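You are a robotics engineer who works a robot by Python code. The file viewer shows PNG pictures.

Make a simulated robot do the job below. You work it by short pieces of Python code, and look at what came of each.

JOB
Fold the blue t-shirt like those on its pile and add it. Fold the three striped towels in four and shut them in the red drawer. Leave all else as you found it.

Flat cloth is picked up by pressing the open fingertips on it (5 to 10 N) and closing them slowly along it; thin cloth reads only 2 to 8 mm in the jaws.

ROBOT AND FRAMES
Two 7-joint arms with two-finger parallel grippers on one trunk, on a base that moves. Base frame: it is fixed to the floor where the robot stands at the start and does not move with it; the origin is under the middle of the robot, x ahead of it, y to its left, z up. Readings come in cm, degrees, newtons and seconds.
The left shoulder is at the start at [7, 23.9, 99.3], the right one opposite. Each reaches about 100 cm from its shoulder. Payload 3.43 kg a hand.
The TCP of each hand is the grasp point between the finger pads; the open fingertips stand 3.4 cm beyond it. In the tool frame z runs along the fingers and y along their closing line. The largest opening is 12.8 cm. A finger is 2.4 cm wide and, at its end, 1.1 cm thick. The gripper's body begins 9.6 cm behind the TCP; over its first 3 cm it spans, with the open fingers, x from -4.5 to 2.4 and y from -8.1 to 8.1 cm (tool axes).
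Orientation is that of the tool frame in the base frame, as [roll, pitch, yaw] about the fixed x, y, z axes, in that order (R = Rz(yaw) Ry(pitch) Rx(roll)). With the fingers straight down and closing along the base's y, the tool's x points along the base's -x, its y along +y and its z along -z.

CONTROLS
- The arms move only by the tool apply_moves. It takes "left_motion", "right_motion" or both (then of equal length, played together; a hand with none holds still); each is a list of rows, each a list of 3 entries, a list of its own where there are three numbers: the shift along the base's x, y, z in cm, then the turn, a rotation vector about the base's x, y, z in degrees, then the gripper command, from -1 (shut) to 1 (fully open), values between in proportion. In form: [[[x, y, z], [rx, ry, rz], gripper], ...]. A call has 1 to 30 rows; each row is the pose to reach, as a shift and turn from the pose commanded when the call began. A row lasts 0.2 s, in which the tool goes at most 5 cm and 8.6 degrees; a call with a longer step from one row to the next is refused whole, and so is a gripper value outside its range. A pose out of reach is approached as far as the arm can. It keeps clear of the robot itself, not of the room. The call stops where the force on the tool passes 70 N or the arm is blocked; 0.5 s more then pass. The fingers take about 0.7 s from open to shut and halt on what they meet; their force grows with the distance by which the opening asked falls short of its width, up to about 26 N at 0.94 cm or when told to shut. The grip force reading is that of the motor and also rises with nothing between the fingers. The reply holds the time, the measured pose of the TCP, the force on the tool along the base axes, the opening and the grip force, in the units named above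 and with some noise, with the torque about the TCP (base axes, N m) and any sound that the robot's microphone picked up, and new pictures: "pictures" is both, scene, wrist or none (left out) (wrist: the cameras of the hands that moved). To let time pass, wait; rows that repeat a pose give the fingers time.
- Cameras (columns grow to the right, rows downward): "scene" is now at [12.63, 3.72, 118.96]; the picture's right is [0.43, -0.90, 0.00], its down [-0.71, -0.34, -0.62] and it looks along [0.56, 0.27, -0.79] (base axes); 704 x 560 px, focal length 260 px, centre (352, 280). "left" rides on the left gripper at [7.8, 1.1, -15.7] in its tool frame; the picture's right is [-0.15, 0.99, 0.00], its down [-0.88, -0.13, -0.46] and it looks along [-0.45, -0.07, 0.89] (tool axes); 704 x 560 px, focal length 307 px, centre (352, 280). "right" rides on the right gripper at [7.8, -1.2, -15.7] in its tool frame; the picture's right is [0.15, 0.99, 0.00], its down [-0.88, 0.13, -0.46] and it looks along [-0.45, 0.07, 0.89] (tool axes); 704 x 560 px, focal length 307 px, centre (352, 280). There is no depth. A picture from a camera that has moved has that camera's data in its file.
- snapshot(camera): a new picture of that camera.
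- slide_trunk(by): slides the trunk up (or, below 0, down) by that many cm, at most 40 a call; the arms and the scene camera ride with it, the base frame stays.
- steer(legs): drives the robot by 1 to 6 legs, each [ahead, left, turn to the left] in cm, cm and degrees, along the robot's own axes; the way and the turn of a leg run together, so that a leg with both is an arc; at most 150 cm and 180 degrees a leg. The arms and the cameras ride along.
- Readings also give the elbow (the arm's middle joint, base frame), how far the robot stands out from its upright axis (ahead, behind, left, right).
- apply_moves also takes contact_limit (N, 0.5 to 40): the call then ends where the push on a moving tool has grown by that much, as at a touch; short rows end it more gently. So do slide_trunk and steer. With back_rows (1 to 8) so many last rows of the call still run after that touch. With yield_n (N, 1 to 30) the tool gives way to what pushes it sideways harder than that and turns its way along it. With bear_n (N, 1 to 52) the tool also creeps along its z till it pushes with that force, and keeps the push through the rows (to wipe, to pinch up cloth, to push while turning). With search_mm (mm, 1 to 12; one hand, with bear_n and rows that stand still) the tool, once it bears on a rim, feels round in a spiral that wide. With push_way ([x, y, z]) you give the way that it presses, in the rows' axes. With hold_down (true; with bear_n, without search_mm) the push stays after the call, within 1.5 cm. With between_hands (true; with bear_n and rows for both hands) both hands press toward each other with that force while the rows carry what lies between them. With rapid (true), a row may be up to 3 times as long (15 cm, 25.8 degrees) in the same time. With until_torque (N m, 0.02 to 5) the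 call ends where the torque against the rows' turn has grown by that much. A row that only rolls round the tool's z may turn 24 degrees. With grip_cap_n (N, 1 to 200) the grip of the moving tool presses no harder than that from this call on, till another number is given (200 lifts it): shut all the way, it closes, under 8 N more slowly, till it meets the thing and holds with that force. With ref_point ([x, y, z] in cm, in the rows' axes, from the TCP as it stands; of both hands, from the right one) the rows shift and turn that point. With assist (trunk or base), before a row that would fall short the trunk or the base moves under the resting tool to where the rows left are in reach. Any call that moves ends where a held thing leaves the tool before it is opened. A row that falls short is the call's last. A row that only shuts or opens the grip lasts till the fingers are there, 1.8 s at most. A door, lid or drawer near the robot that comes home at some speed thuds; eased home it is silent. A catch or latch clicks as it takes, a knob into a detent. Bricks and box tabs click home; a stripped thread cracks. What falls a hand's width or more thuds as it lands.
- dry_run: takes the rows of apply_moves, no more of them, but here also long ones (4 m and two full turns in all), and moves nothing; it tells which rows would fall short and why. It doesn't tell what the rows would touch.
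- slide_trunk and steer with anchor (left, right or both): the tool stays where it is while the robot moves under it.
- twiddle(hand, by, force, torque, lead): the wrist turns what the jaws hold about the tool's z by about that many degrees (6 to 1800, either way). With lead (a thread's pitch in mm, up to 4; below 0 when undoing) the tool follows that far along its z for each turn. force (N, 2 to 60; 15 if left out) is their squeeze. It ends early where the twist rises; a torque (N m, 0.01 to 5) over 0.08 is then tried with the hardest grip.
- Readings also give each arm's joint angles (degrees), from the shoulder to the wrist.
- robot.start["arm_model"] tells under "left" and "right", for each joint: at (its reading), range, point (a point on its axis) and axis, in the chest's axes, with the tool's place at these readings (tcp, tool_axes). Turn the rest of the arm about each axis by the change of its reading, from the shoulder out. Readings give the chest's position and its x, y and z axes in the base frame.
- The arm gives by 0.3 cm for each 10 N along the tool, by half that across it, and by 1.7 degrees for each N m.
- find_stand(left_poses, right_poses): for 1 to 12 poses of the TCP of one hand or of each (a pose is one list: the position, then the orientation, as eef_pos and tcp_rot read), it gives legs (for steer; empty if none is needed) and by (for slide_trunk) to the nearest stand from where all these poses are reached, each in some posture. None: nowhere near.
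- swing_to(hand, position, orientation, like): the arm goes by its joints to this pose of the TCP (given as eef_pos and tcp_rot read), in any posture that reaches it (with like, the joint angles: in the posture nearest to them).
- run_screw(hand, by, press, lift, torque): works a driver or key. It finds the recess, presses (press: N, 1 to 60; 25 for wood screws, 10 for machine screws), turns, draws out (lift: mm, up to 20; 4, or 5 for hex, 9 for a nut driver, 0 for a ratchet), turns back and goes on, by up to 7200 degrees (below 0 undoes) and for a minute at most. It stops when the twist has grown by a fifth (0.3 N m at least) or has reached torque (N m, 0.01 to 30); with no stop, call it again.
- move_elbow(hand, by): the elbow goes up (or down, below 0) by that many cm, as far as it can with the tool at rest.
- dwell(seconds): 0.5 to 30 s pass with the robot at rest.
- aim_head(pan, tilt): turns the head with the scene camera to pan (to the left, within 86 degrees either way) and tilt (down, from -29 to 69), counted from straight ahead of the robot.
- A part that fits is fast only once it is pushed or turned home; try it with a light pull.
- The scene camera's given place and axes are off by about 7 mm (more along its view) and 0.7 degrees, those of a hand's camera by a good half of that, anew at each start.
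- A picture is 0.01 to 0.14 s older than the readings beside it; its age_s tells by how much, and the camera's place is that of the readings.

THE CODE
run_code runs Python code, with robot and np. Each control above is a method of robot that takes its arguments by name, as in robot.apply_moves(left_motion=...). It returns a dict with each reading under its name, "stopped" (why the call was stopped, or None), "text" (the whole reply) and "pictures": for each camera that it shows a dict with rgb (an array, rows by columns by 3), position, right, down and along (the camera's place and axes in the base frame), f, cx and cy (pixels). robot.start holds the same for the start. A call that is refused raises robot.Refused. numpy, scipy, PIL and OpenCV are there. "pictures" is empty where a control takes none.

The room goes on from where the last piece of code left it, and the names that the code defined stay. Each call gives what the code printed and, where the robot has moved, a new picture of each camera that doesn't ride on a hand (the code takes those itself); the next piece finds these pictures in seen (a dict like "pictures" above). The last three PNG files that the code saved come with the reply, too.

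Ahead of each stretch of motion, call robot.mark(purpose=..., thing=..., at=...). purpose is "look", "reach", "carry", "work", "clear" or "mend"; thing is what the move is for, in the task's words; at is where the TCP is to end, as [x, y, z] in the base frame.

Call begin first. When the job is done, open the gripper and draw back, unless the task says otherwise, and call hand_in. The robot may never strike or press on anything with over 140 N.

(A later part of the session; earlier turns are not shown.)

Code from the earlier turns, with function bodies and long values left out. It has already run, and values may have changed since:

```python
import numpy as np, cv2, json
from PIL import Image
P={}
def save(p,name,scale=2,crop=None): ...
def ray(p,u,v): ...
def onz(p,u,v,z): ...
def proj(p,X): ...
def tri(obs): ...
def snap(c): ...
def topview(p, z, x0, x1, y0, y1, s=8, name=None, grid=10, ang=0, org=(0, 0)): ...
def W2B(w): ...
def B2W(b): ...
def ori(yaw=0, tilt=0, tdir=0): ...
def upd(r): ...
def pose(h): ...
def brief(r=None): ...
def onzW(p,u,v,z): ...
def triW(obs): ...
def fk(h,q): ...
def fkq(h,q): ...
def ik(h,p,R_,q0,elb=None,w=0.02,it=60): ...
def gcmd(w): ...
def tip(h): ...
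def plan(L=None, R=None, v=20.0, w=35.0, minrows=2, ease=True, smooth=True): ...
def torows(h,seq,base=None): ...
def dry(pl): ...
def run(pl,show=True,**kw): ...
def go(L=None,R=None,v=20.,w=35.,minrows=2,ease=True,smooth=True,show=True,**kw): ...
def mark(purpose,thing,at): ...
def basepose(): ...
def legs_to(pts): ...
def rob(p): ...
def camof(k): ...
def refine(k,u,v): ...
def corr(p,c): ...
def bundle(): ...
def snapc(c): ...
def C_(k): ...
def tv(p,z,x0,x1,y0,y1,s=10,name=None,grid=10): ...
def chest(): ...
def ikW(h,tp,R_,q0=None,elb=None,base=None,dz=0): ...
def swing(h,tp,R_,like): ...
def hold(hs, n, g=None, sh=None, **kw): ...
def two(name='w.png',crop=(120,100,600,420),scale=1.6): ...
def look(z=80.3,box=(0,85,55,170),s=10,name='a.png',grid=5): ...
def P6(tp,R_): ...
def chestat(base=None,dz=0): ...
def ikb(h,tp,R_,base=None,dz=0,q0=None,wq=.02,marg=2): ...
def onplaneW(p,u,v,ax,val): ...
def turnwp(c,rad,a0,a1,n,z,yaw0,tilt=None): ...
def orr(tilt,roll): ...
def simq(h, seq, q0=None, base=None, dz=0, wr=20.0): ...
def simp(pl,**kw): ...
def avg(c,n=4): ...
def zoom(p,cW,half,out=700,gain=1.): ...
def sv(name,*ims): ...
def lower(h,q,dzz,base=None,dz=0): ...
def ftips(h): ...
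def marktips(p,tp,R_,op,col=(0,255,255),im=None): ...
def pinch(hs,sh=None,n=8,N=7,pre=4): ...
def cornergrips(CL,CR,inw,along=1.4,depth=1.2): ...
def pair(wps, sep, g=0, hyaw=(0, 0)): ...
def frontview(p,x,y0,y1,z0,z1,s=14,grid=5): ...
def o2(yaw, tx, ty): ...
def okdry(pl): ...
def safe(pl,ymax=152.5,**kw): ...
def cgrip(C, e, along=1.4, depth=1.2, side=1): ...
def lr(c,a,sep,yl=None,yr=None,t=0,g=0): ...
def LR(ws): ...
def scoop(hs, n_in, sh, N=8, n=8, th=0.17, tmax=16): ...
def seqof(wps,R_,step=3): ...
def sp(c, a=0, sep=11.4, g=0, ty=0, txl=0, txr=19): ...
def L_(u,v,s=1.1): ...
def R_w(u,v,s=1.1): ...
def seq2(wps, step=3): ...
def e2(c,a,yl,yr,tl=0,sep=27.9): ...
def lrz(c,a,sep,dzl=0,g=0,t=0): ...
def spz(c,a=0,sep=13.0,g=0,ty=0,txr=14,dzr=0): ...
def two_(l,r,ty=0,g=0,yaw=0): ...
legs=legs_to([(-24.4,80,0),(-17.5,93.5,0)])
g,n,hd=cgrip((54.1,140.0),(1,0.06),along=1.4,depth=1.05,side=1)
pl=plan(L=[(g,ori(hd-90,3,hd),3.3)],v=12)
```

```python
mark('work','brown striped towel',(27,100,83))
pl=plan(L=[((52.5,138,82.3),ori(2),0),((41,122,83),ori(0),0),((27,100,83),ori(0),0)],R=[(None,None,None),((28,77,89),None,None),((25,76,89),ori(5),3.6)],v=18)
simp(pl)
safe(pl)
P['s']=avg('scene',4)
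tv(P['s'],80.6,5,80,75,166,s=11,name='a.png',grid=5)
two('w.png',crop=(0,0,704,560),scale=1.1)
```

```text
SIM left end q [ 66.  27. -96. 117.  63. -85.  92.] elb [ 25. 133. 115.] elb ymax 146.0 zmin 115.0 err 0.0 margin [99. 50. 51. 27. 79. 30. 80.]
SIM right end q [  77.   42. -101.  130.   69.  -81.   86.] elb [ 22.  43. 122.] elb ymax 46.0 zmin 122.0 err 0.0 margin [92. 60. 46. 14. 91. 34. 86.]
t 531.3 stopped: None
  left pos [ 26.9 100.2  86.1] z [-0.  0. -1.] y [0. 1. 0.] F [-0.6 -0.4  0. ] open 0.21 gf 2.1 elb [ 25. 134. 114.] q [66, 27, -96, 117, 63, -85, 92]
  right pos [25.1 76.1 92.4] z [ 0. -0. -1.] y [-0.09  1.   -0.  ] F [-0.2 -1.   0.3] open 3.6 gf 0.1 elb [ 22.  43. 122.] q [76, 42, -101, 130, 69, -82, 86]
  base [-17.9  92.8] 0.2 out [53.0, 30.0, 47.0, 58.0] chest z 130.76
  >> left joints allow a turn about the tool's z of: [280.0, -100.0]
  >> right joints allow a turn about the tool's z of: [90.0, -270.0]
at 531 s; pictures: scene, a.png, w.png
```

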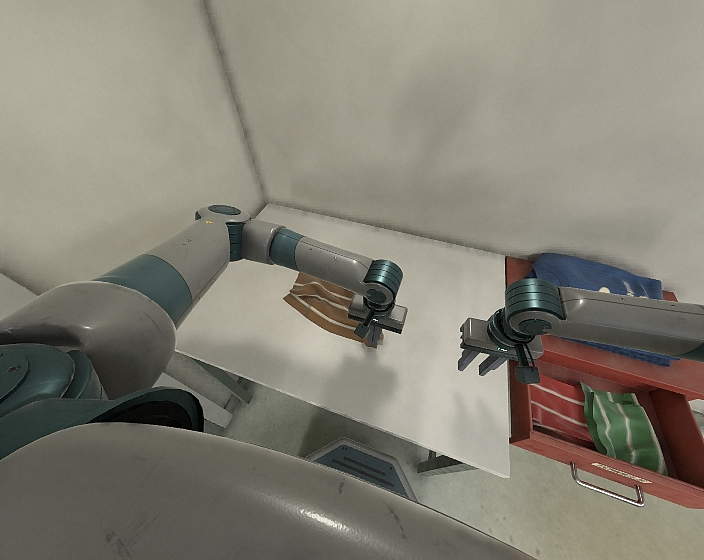

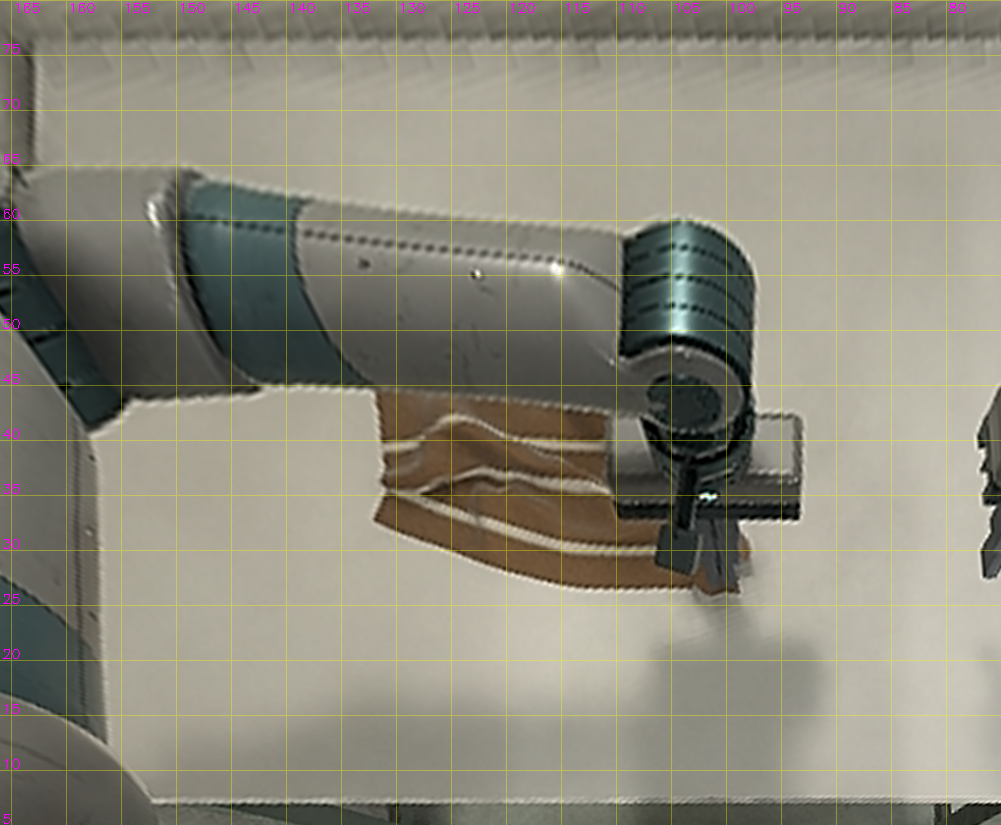

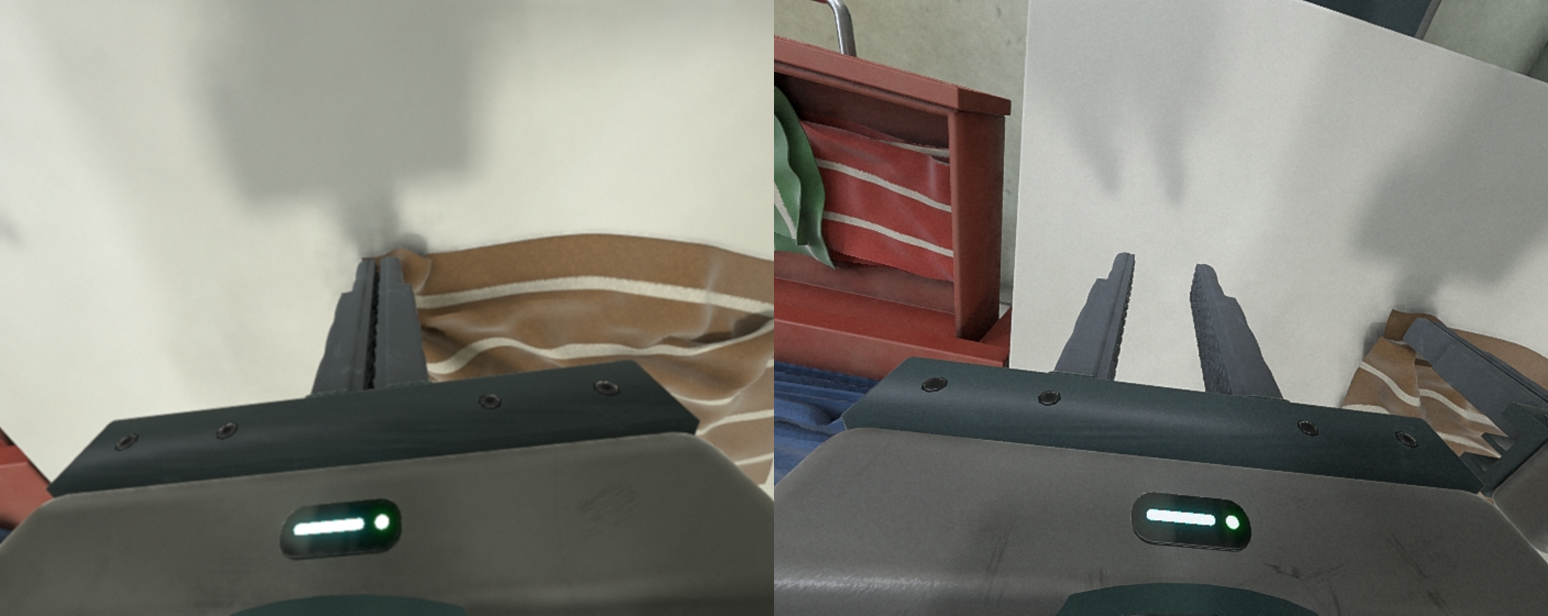

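```python
P['l']=avg('left',3);P['r']=avg('right',4)
sv('z.png',zoom(P['l'],tip('left'),100,600,1.3),zoom(P['r'],tip('left'),70,600,1.3),zoom(P['s'],tip('left'),28,600,1.3))
```

```text
at 531 s; pictures: z.png
```

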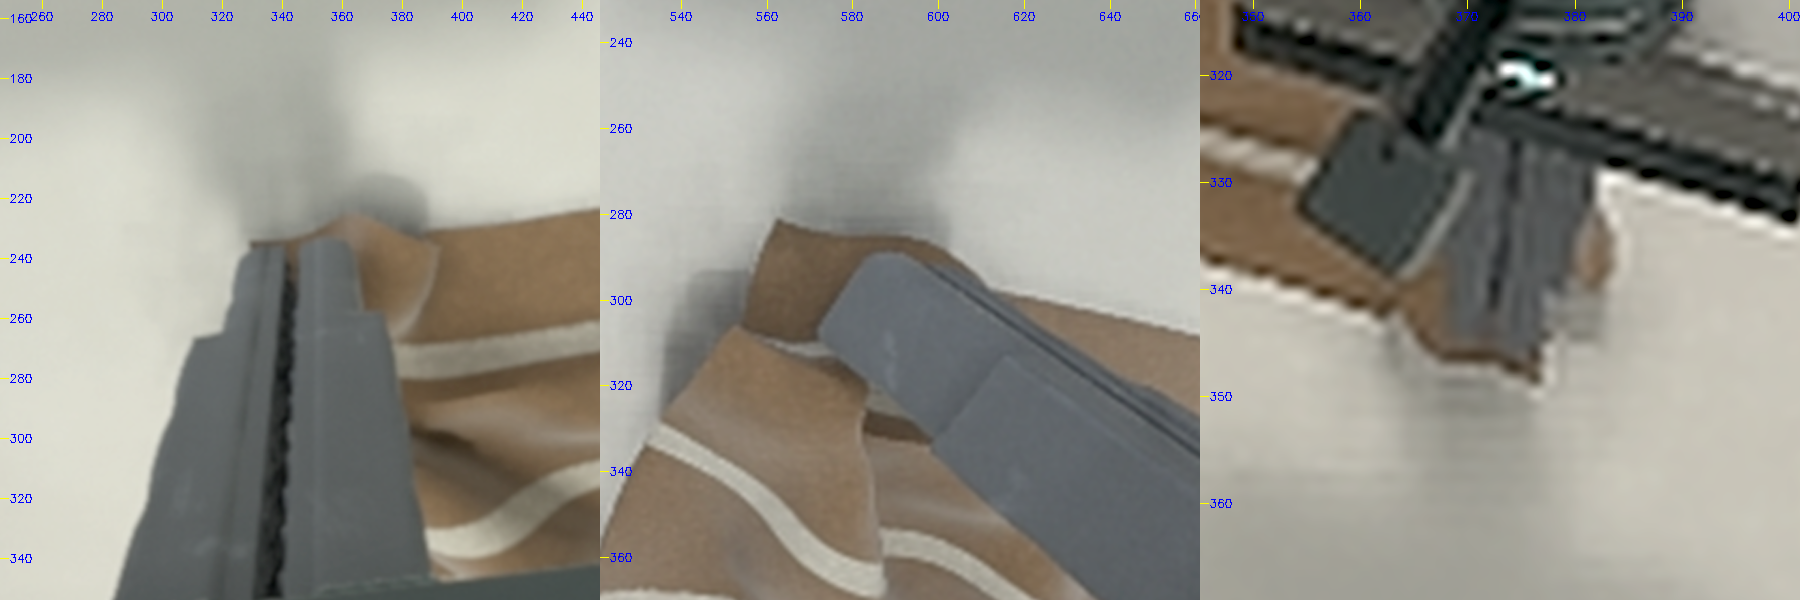

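```python
pl=plan(L=[((25,96.5,82.8),ori(0),0),((21.5,95,81.6),ori(0),0)],v=12)
simp(pl);safe(pl,show=False)
mark('reach','brown striped towel corners',(47,101,80.2))
pl=plan(L=[((21.5,95,81.9),None,3.6),((24,96,87),None,3.6),((38,101,91),None,None),((47,101,90),ori(5),None)],
        R=[(None,None,None),(None,None,None),((21,82,89),None,None),((20,90,88),ori(0),3.6)],v=20)
simp(pl);safe(pl)
P['s']=avg('scene',4)
tv(P['s'],80.6,5,80,75,166,s=11,name='a.png',grid=5)
two('w.png',crop=(0,0,704,560),scale=1.1)
```

```text
SIM left end q [ 63.  20. -98. 119.  59. -88. 102.] elb [ 25. 128. 111.] elb ymax 133.0 zmin 111.0 err 0.0 margin [104.  43.  49.  25. 101.  27.  70.]
SIM left end q [ 76.  21. -88.  84.  77. -85.  68.] elb [ 29. 129. 121.] elb ymax 133.0 zmin 111.0 err 0.0 margin [94. 43. 49. 23. 87. 25. 70.]
SIM right end q [ 72.  20. -99. 128.  67. -89. 110.] elb [ 28.  57. 117.] elb ymax 57.0 zmin 117.0 err 0.0 margin [94. 43. 46. 11. 95. 26. 62.]
t 537.1 stopped: None
  left pos [ 47.  101.   93.4] z [-0.   -0.01 -1.  ] y [-0.09  1.   -0.01] F [-1.2  0.3  0.5] open 3.6 gf 0.0 elb [ 29. 130. 121.] q [76, 21, -88, 85, 77, -85, 69]
  right pos [20.  90.  91.4] z [-0. -0. -1.] y [ 0.  1. -0.] F [-0.2 -0.9  0.1] open 3.6 gf 0.1 elb [ 28.  57. 118.] q [72, 20, -100, 128, 67, -88, 110]
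  base [-17.9  92.8] 0.2 out [70.0, 30.0, 44.0, 43.0] chest z 130.61
  >> left joints allow a turn about the tool's z of: [240.0, -120.0]
  >> right joints allow a turn about the tool's z of: [70.0, -300.0]
at 537 s; pictures: scene, a.png, w.png
```

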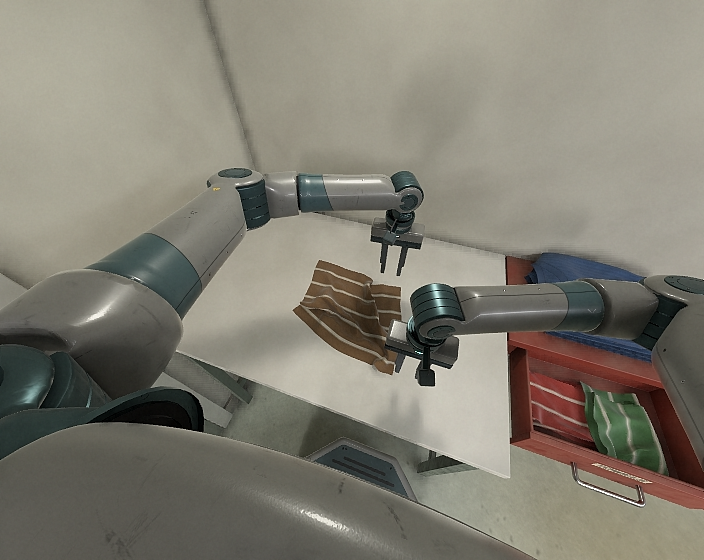

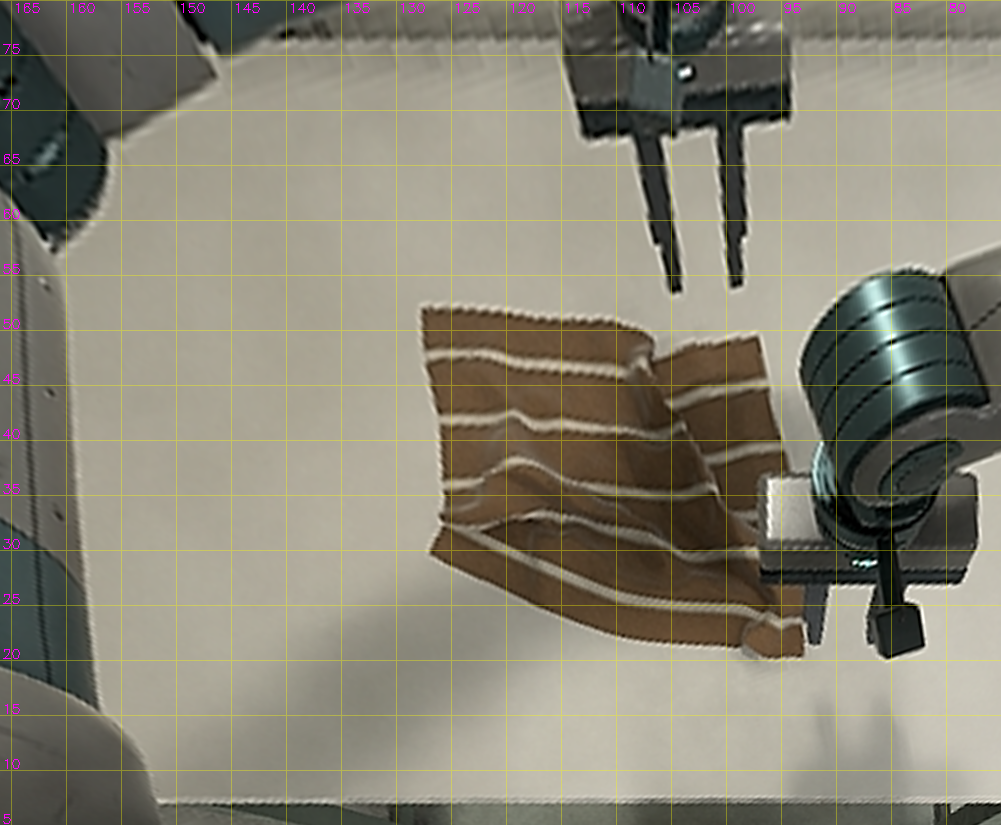

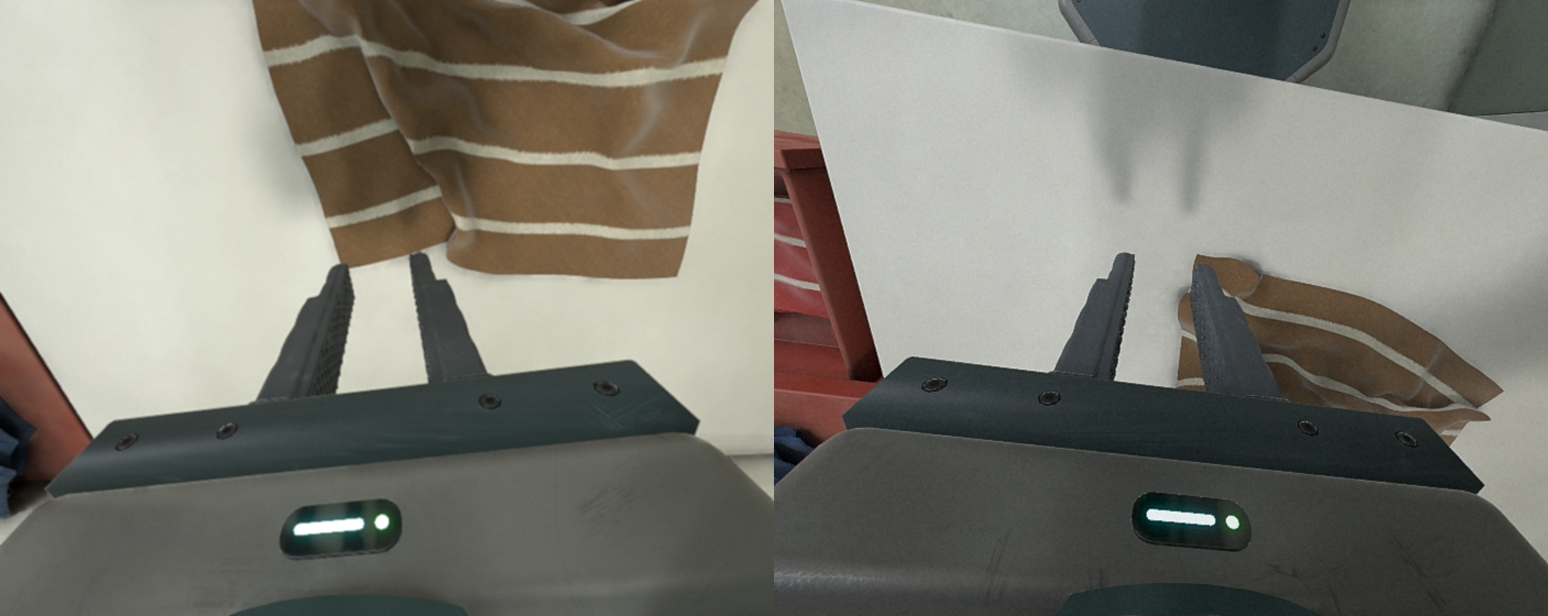

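```python
P['l']=avg('left',4);P['r']=avg('right',4)
tv(P['l'],80.3,36,56,90,110,s=36,name='l.png',grid=2)
tv(P['r'],80.4,14,34,86,106,s=36,name='r.png',grid=2)
sv('z.png',zoom(P['r'],(22,95,80.5),55,700,1.3),zoom(P['s'],(22,95,80.5),22,700,1.3))
```

```text
at 537 s; pictures: l.png, r.png, z.png
```

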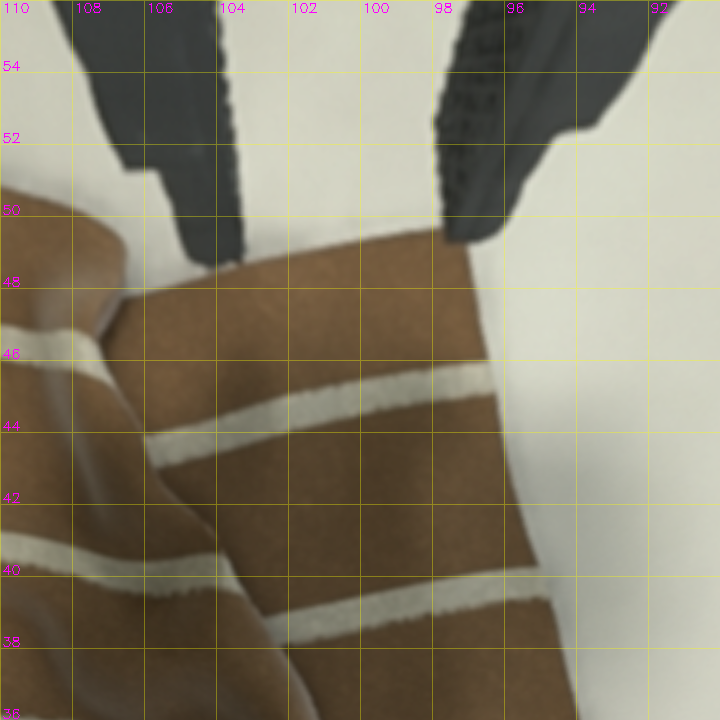

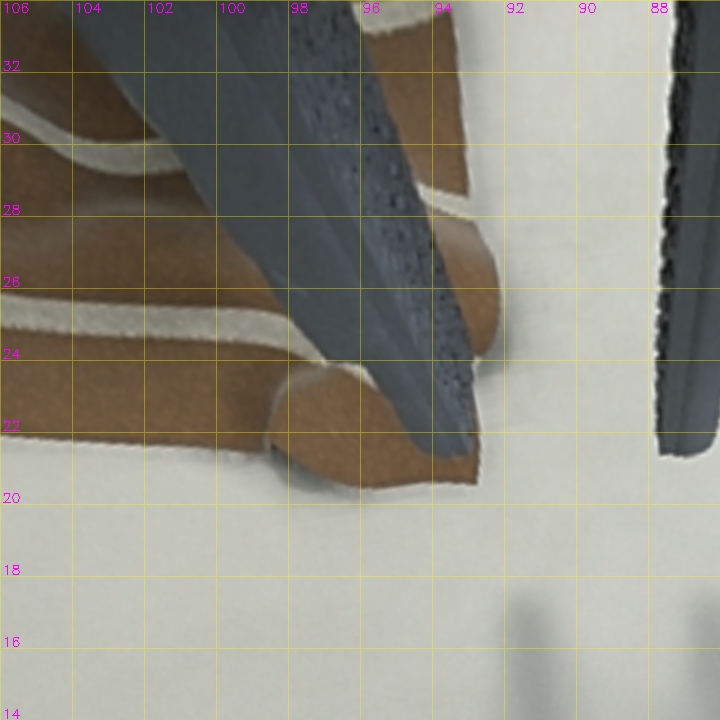

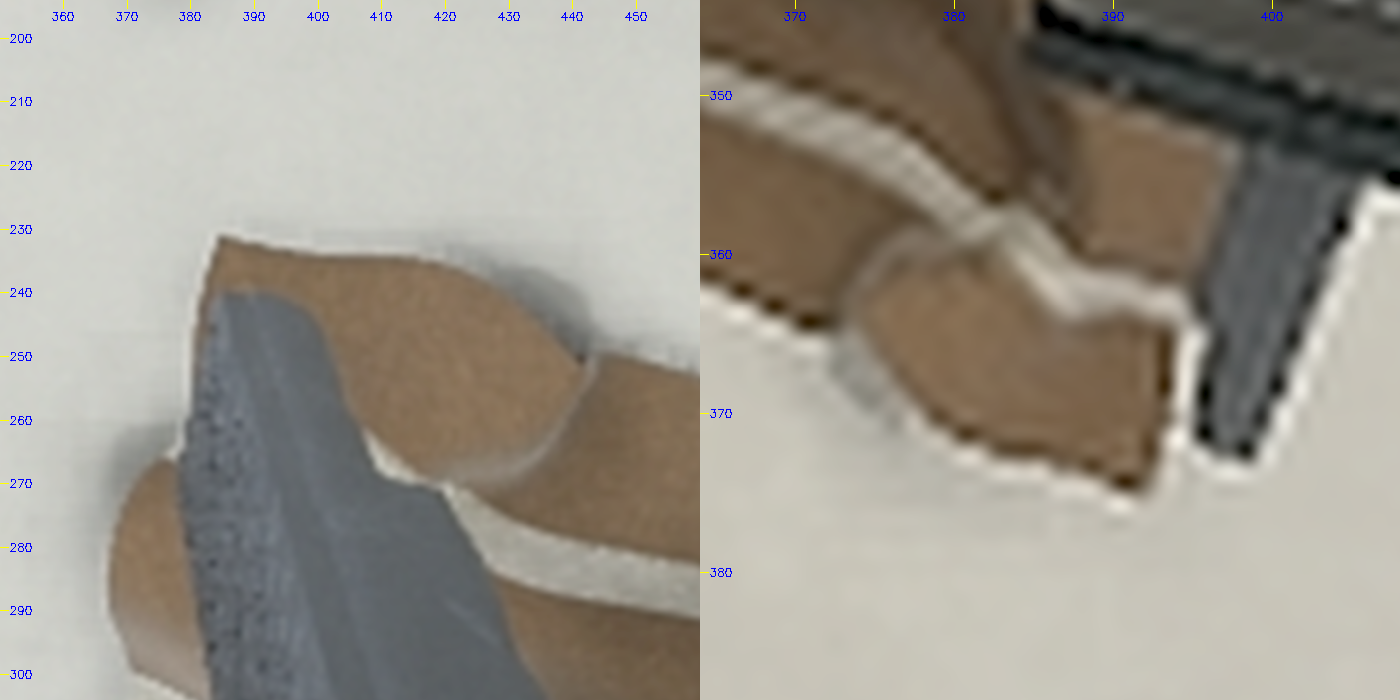

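```python
gl,nl,hl=cgrip((49.75,97.15),(-0.985,-0.174),side=-1);gl[2]=80.9
gr,nr,hr=cgrip((20.5,92.8),(1,0.0),along=1.3,depth=1.0,side=1);gr[2]=80.9
print(gl,hl,gr,hr)
mark('reach','brown striped towel corners',gl)
pl=plan(L=[(gl+[0,0,3],ori(hl-90,2,hl),3.6),(gl,None,None)],R=[(gr+[0,-.3,3],ori(hr-90,3.5,hr),3.0),(gr,None,None)],v=12)
safe(pl,show=False)
r=pinch(['left','right'],sh={'left':nl*1.3,'right':nr*1.0},N=7)
brief()
two('w.png')
print(np.linalg.norm(tip('left')-tip('right')))
```

```text
[48.16259759 98.08816502 80.9       ] 100.01793447433239 [21.8 93.8 80.9] 90.0
touch {'left': [48.16, 98.08, 80.13], 'right': [21.83, 93.88, 80.28]} {'left': [-0.3, 0.8, 5.7], 'right': [-0.3, -0.7, 6.3]}
t 543.9 stopped: None
  left pos [48.  99.1 83.6] z [ 0.    0.03 -1.  ] y [-0.18  0.98  0.03] F [ 0.2 -1.8  5.6] open 0.84 gf 21.9 elb [ 28. 125. 116.] q [69, 15, -91, 72, 71, -79, 70]
  right pos [21.8 94.6 83.6] z [ 0.    0.06 -1.  ] y [0.   1.   0.06] F [-0.  -2.5  6.3] open 0.24 gf 10.0 elb [ 27.  60. 112.] q [65, 16, -103, 116, 59, -81, 105]
  base [-17.9  92.8] 0.2 out [71.0, 30.0, 39.0, 40.0] chest z 130.63
  >> left joints allow a turn about the tool's z of: [240.0, -110.0]
  >> right joints allow a turn about the tool's z of: [100.0, -300.0]
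26.55790415684309
at 544 s; pictures: scene, w.png
```

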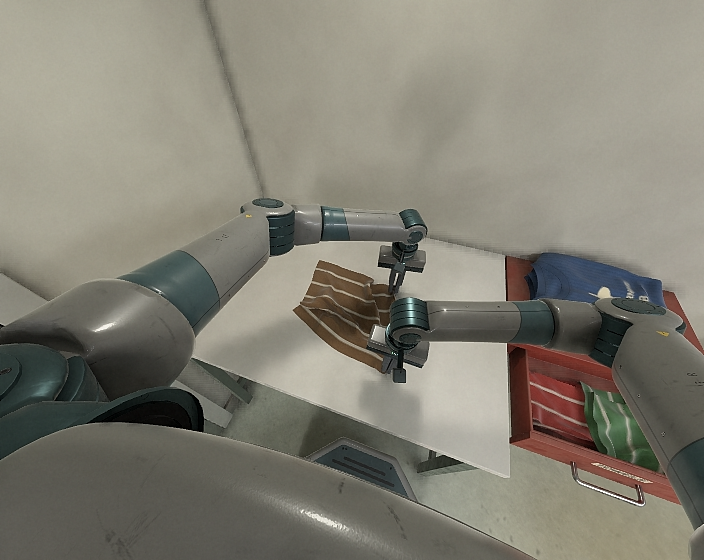

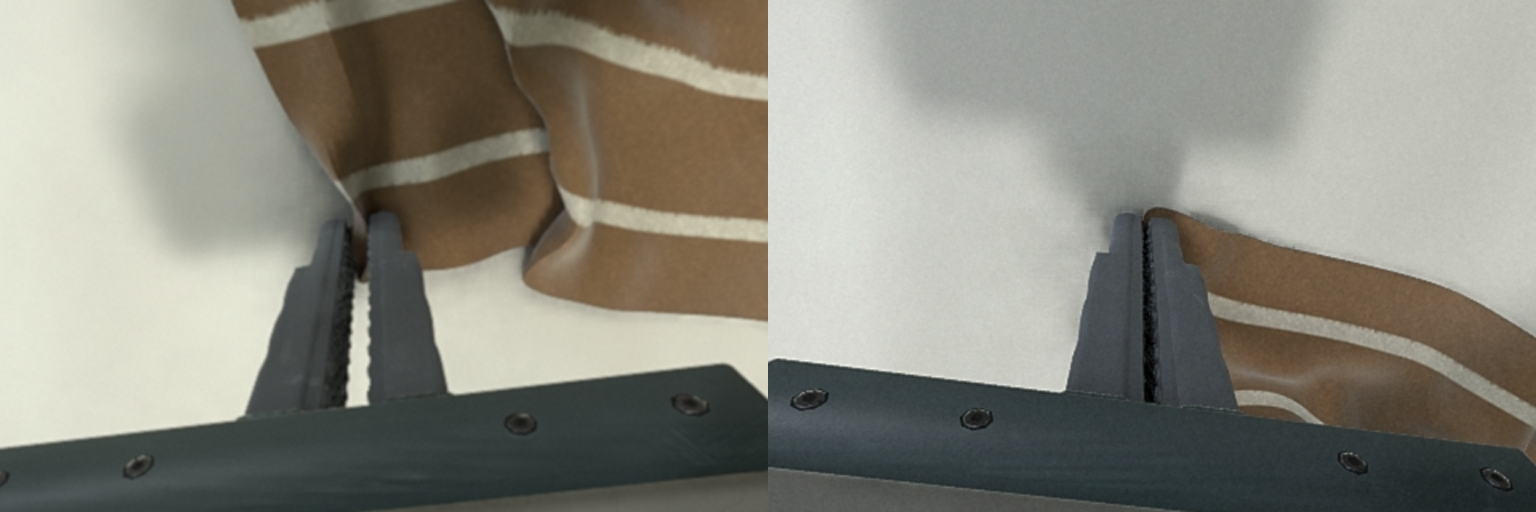

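```python
mark('work','brown striped towel',(50,115,119))
ws=[e2((35.5,97,87),13,13,4,0,27.3),e2((39,98.5,101),38,40,35,0,27.9),e2((45,100,114),72,72,72,0,28.1),e2((50,101,119),90,90,90,0,28.2)]
pl=plan(**LR(ws),v=20,w=38)
simp(pl);print(len(pl['left']))
safe(pl)
P['s']=avg('scene',3)
Image.fromarray(frontview(P['s'],50,75,125,76,124)).save('f.png')
two('w.png',crop=(0,0,704,560),scale=1.1)
```

```text
SIM left end q [  96.   32.  -75.   80.   92. -108.  139.] elb [ 27. 137. 135.] elb ymax 137.0 zmin 116.0 err 0.0 margin [74. 38. 56. 59. 72.  7. 33.]
SIM right end q [ 101.   16.  -83.   74.   97. -102.  -30.] elb [ 31.  60. 139.] elb ymax 61.0 zmin 113.0 err 0.0 margin [69. 38. 45. 21. 66. 13. 68.]
16
t 548.3 stopped: None
  left pos [ 50.  115.4 122. ] z [-0.01 -0.01 -1.  ] y [-1.    0.    0.01] F [ 0.3 -0.8 -0.7] open 0.9 gf 23.2 elb [ 26. 138. 138.] q [100, 33, -84, 82, 97, -103, 139]
  right pos [ 50.   87.  122.2] z [-0.   -0.01 -1.  ] y [-1. -0.  0.] F [-0.3 -0.5  0. ] open 0.21 gf 9.2 elb [ 30.  60. 139.] q [100, 17, -83, 76, 97, -102, -30]
  base [-17.9  92.8] 0.2 out [75.0, 30.0, 53.0, 41.0] chest z 130.63
  >> left joints allow a turn about the tool's z of: [310.0, -30.0]
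  >> right joints allow a turn about the tool's z of: [200.0, -140.0]
at 550 s; pictures: scene, f.png, w.png
```

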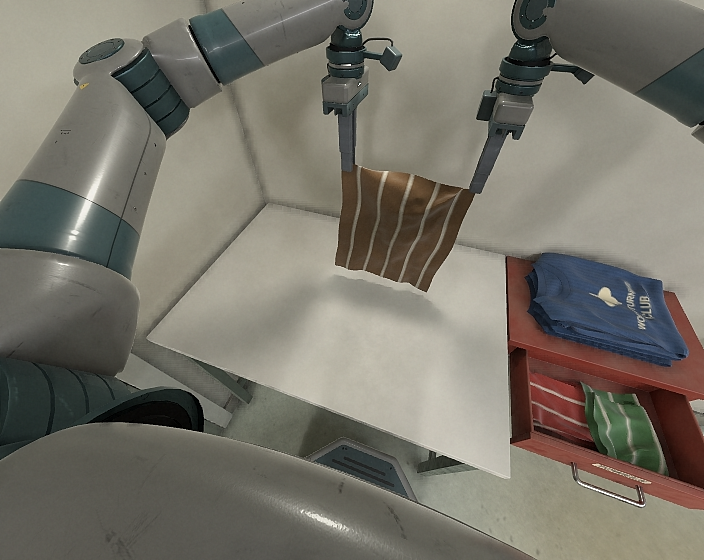

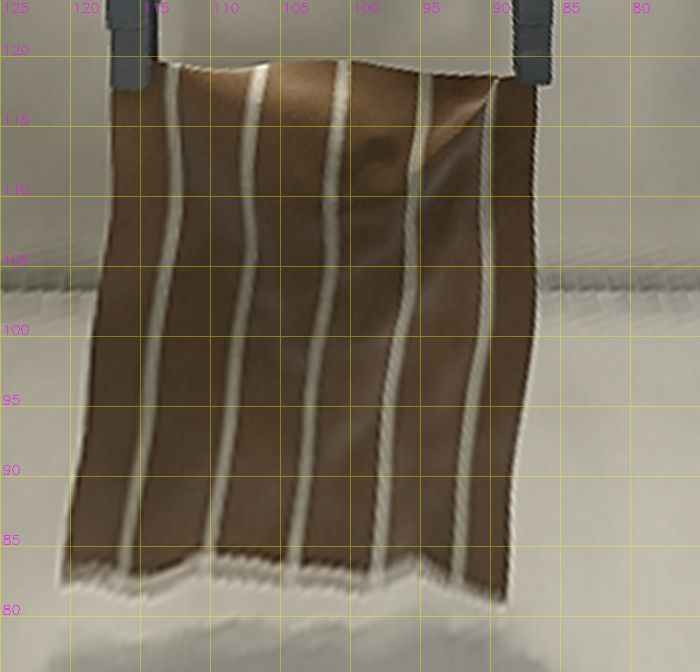

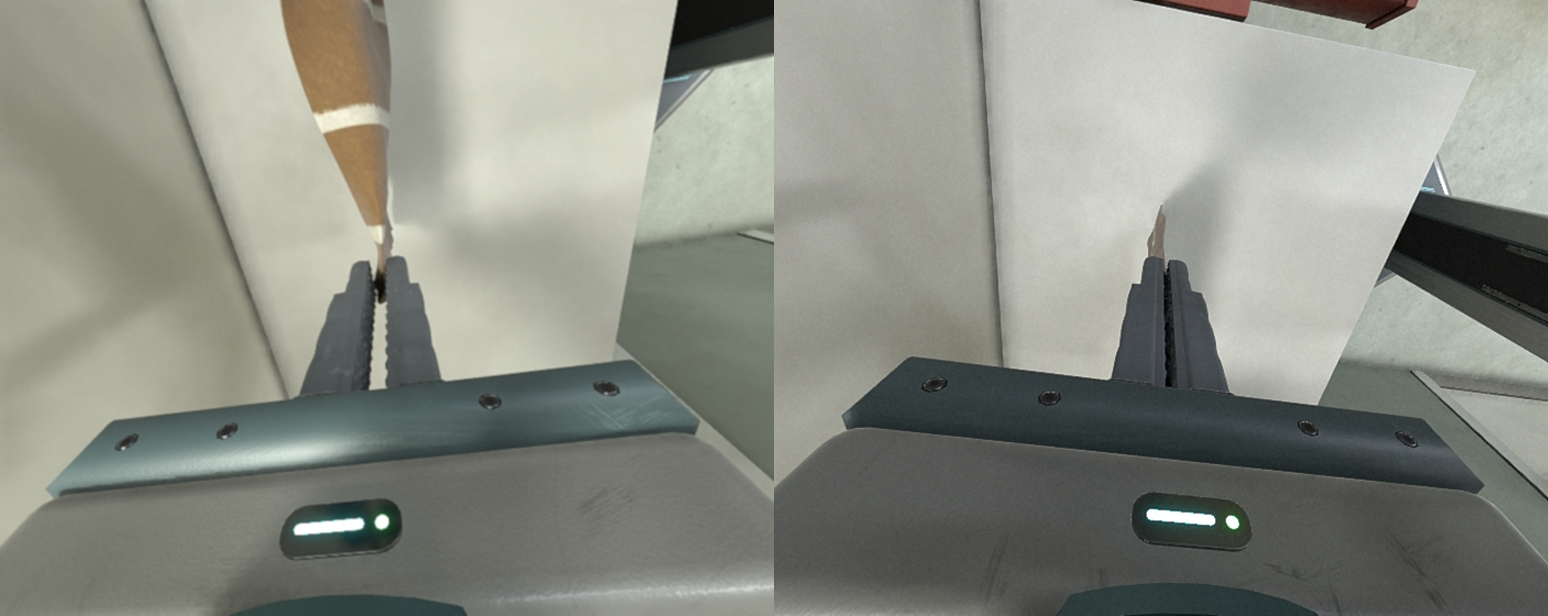

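```python
mark('work','brown striped towel',(20.5,115,96))
ws=[lrz((48.3,101,117),90,28.4,-1.2),lrz((41.5,101,112),90,28.5,-1.3),lrz((31.5,101,104.5),90,28.5,-1.3,t=-5),lrz((20.5,101,97),90,28.5,-1.2,t=-15)]
pl=plan(**LR(ws),v=14)
simp(pl)
safe(pl,show=False)
P['s']=avg('scene',3);P['l']=avg('left',3);P['r']=avg('right',3)
tv(P['l'],80.3,22,52,94,124,s=24,name='l.png',grid=2)
tv(P['r'],80.3,22,52,78,108,s=24,name='r.png',grid=2)
tv(P['s'],80.3,20,55,78,124,s=18,name='a.png',grid=5)
print(tip('left'),tip('right'))
```

```text
SIM left end q [ 79.  50. -93. 130.  92. -89. 169.] elb [ 19. 148. 125.] elb ymax 148.0 zmin 125.0 err 0.0 margin [70. 57. 54. 14. 67. 13.  3.]
SIM right end q [ 80.  27. -91. 124.  94. -89.   7.] elb [ 29.  53. 123.] elb ymax 60.0 zmin 123.0 err 0.0 margin [ 70.  40.  56.  20.  67.  13. 143.]
[ 20.45057234 115.1177639   95.81434135] [20.49098829 86.71531662 96.99894892]
at 554 s; pictures: scene, l.png, r.png, a.png
```

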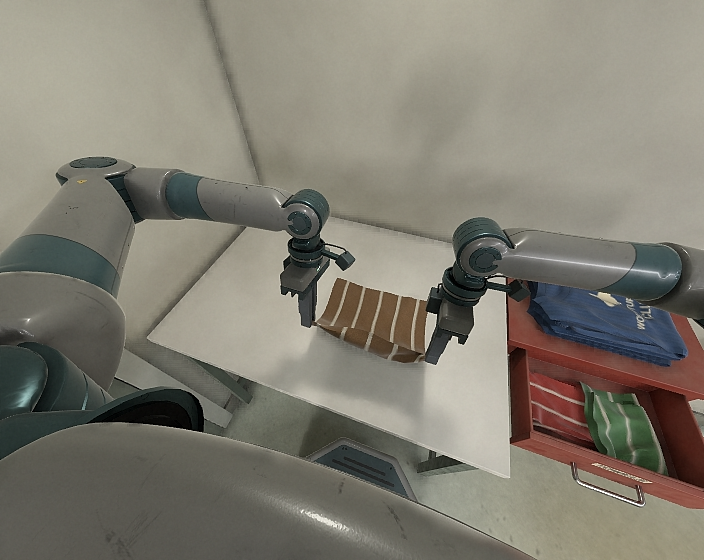

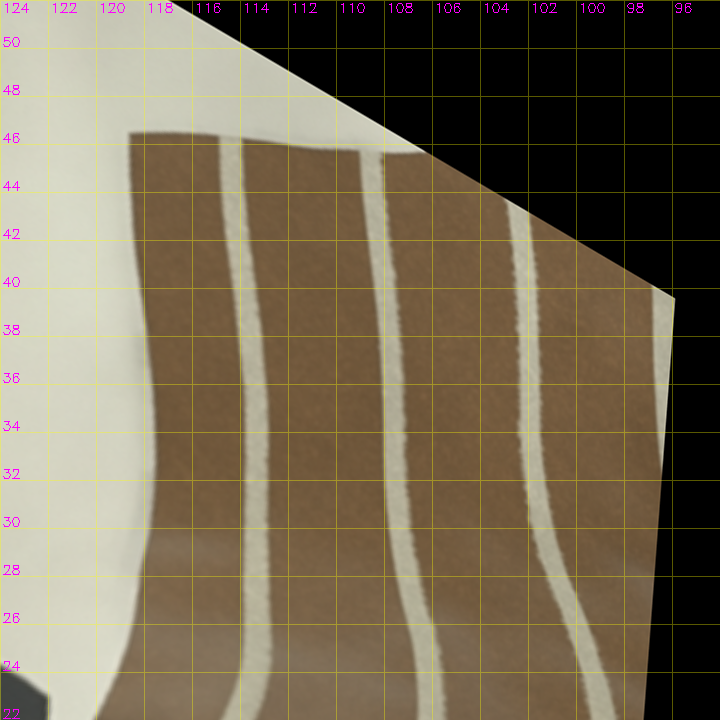

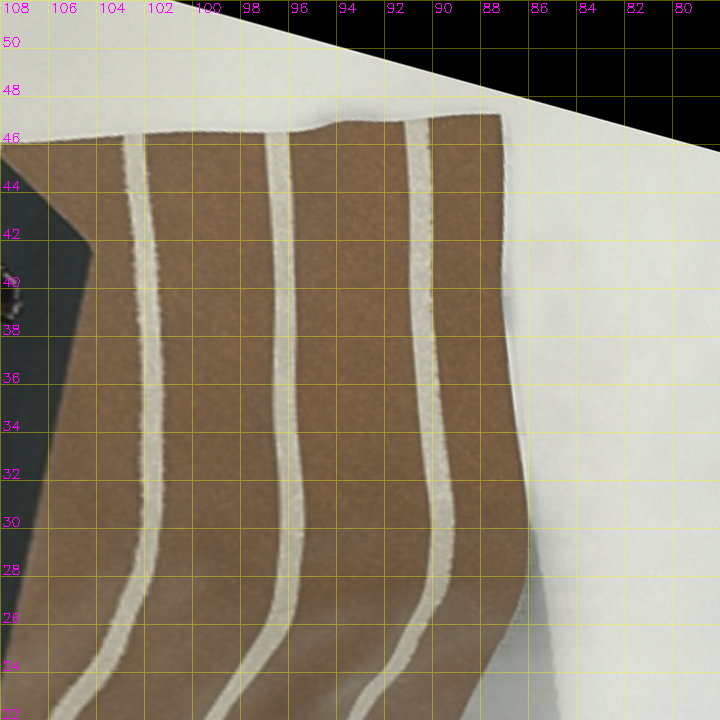

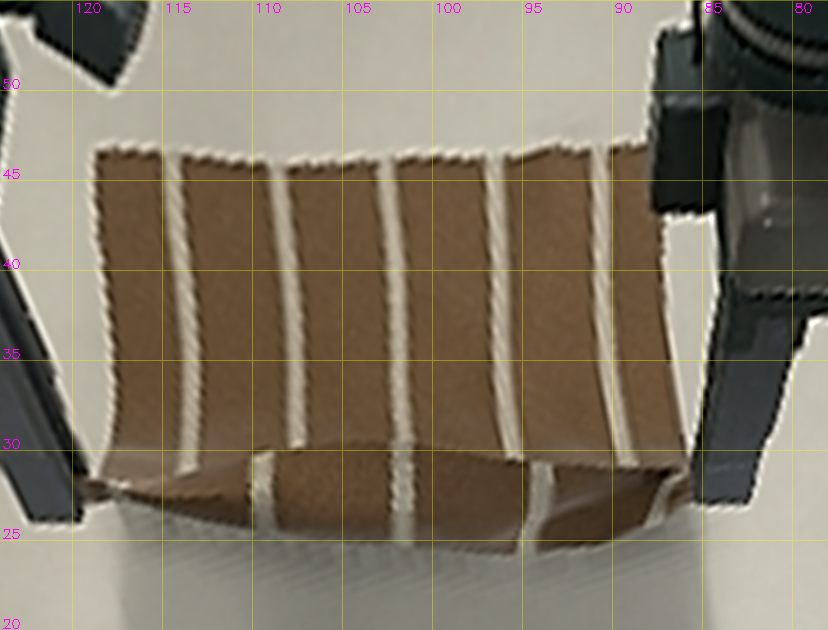

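```python
mark('work','brown striped towel',(43,117,81.9))
ws=[lrz((27.5,101.4,96),90.3,28.5,-.8,t=-14),lrz((36.3,102.1,91.8),91,28.5,-.4,t=-12),lrz((43.4,102.8,86.3),91.5,28.5,t=-10),lrz((43.3,102.8,82.0),91.5,28.5,t=-10)]
pl=plan(**LR(ws),v=13)
simp(pl)
safe(pl,show=False)
P['s']=avg('scene',3);P['l']=avg('left',3);P['r']=avg('right',3)
tv(P['l'],80.5,26,52,100,124,s=28,name='l.png',grid=2)
tv(P['r'],80.5,26,52,78,102,s=28,name='r.png',grid=2)
tv(P['s'],80.6,20,55,78,124,s=18,name='a.png',grid=5)
print(tip('left'),tip('right'))
```

```text
SIM left end q [ 71.  35. -94.  81.  84. -80. 138.] elb [ 24. 139. 119.] elb ymax 147.0 zmin 119.0 err 0.0 margin [91. 58. 53. 16. 72. 25.  4.]
SIM right end q [ 72.  14. -94.  72.  84. -82. -33.] elb [ 30.  62. 117.] elb ymax 62.0 zmin 117.0 err 0.0 margin [ 90.  37.  53.  22.  70.  25. 139.]
[ 42.88724376 117.06341633  81.9606487 ] [43.64718963 88.53221309 81.93063339]
at 558 s; pictures: scene, l.png, r.png, a.png
```

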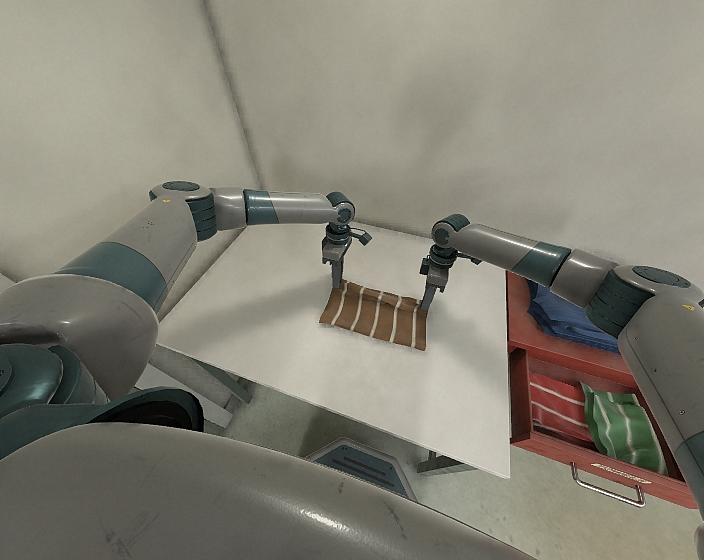

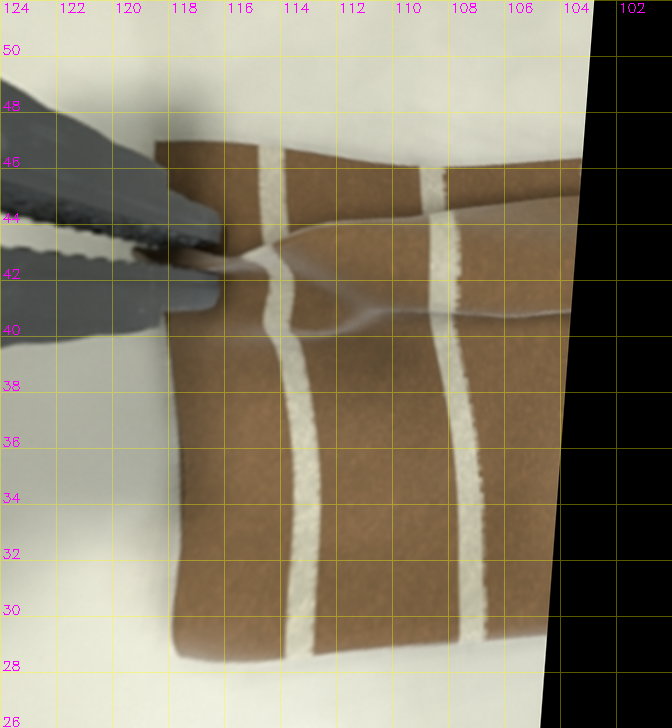

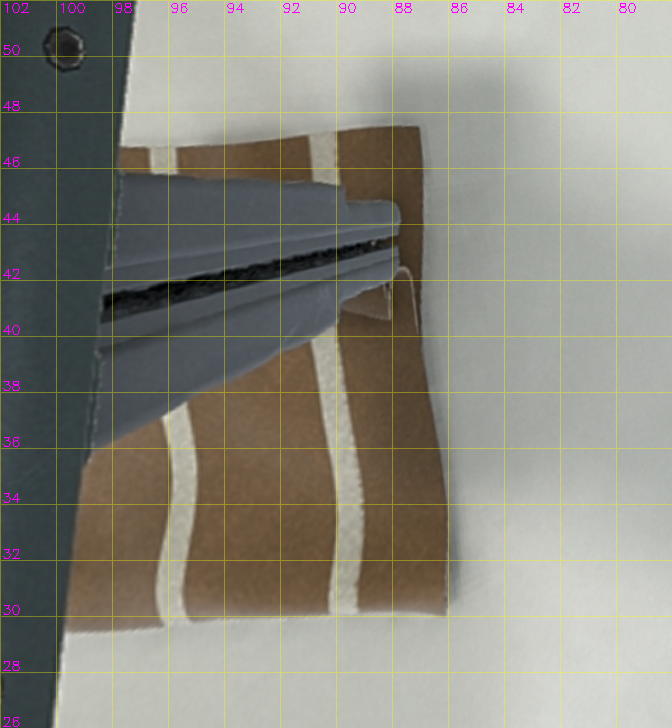

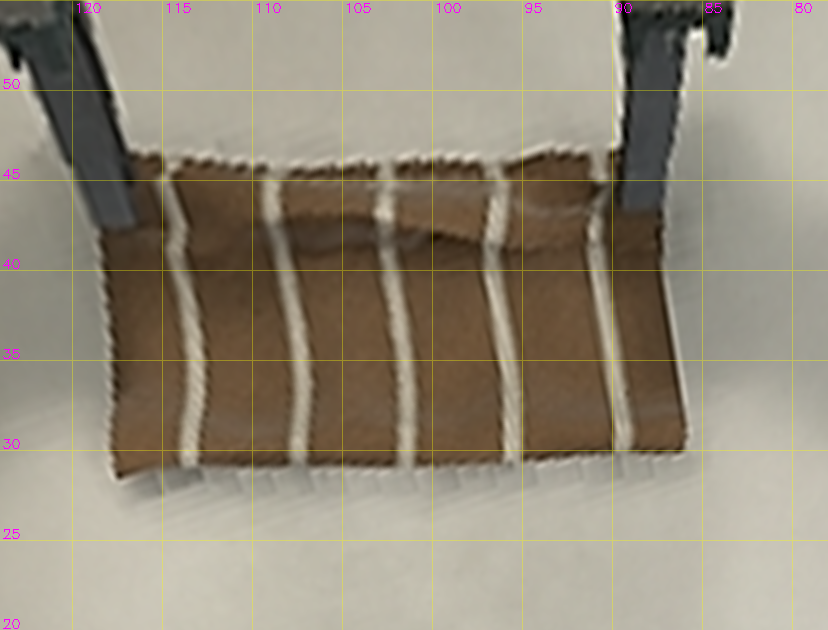

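```python
mark('mend','brown striped towel',(43.4,117,81.9))
ws=[lrz((37,102.3,88.5),91,28.5,t=-10),lrz((28.5,101.8,94.5),90.5,28.5,-.3,t=-12)]
pl=plan(**LR(ws),v=16);safe(pl,show=False)
ws=[lrz((35.5,102.2,89.6),90.8,28.5,t=-11),lrz((41,102.7,84.8),91,28.5,t=-10),lrz((43.7,102.8,82.0),91,28.5,t=-10)]
pl=plan(**LR(ws),v=12);safe(pl,show=False)
P['s']=avg('scene',3);P['l']=avg('left',3);P['r']=avg('right',3)
tv(P['l'],80.5,26,52,100,124,s=28,name='l.png',grid=2)
tv(P['r'],80.5,26,52,78,102,s=28,name='r.png',grid=2)
tv(P['s'],80.6,20,55,78,124,s=18,name='a.png',grid=5)
print(tip('left'),tip('right'))
```

```text
[ 43.39854728 117.05967928  81.97169954] [43.89025111 88.58179013 81.93479597]
at 564 s; pictures: scene, l.png, r.png, a.png
```

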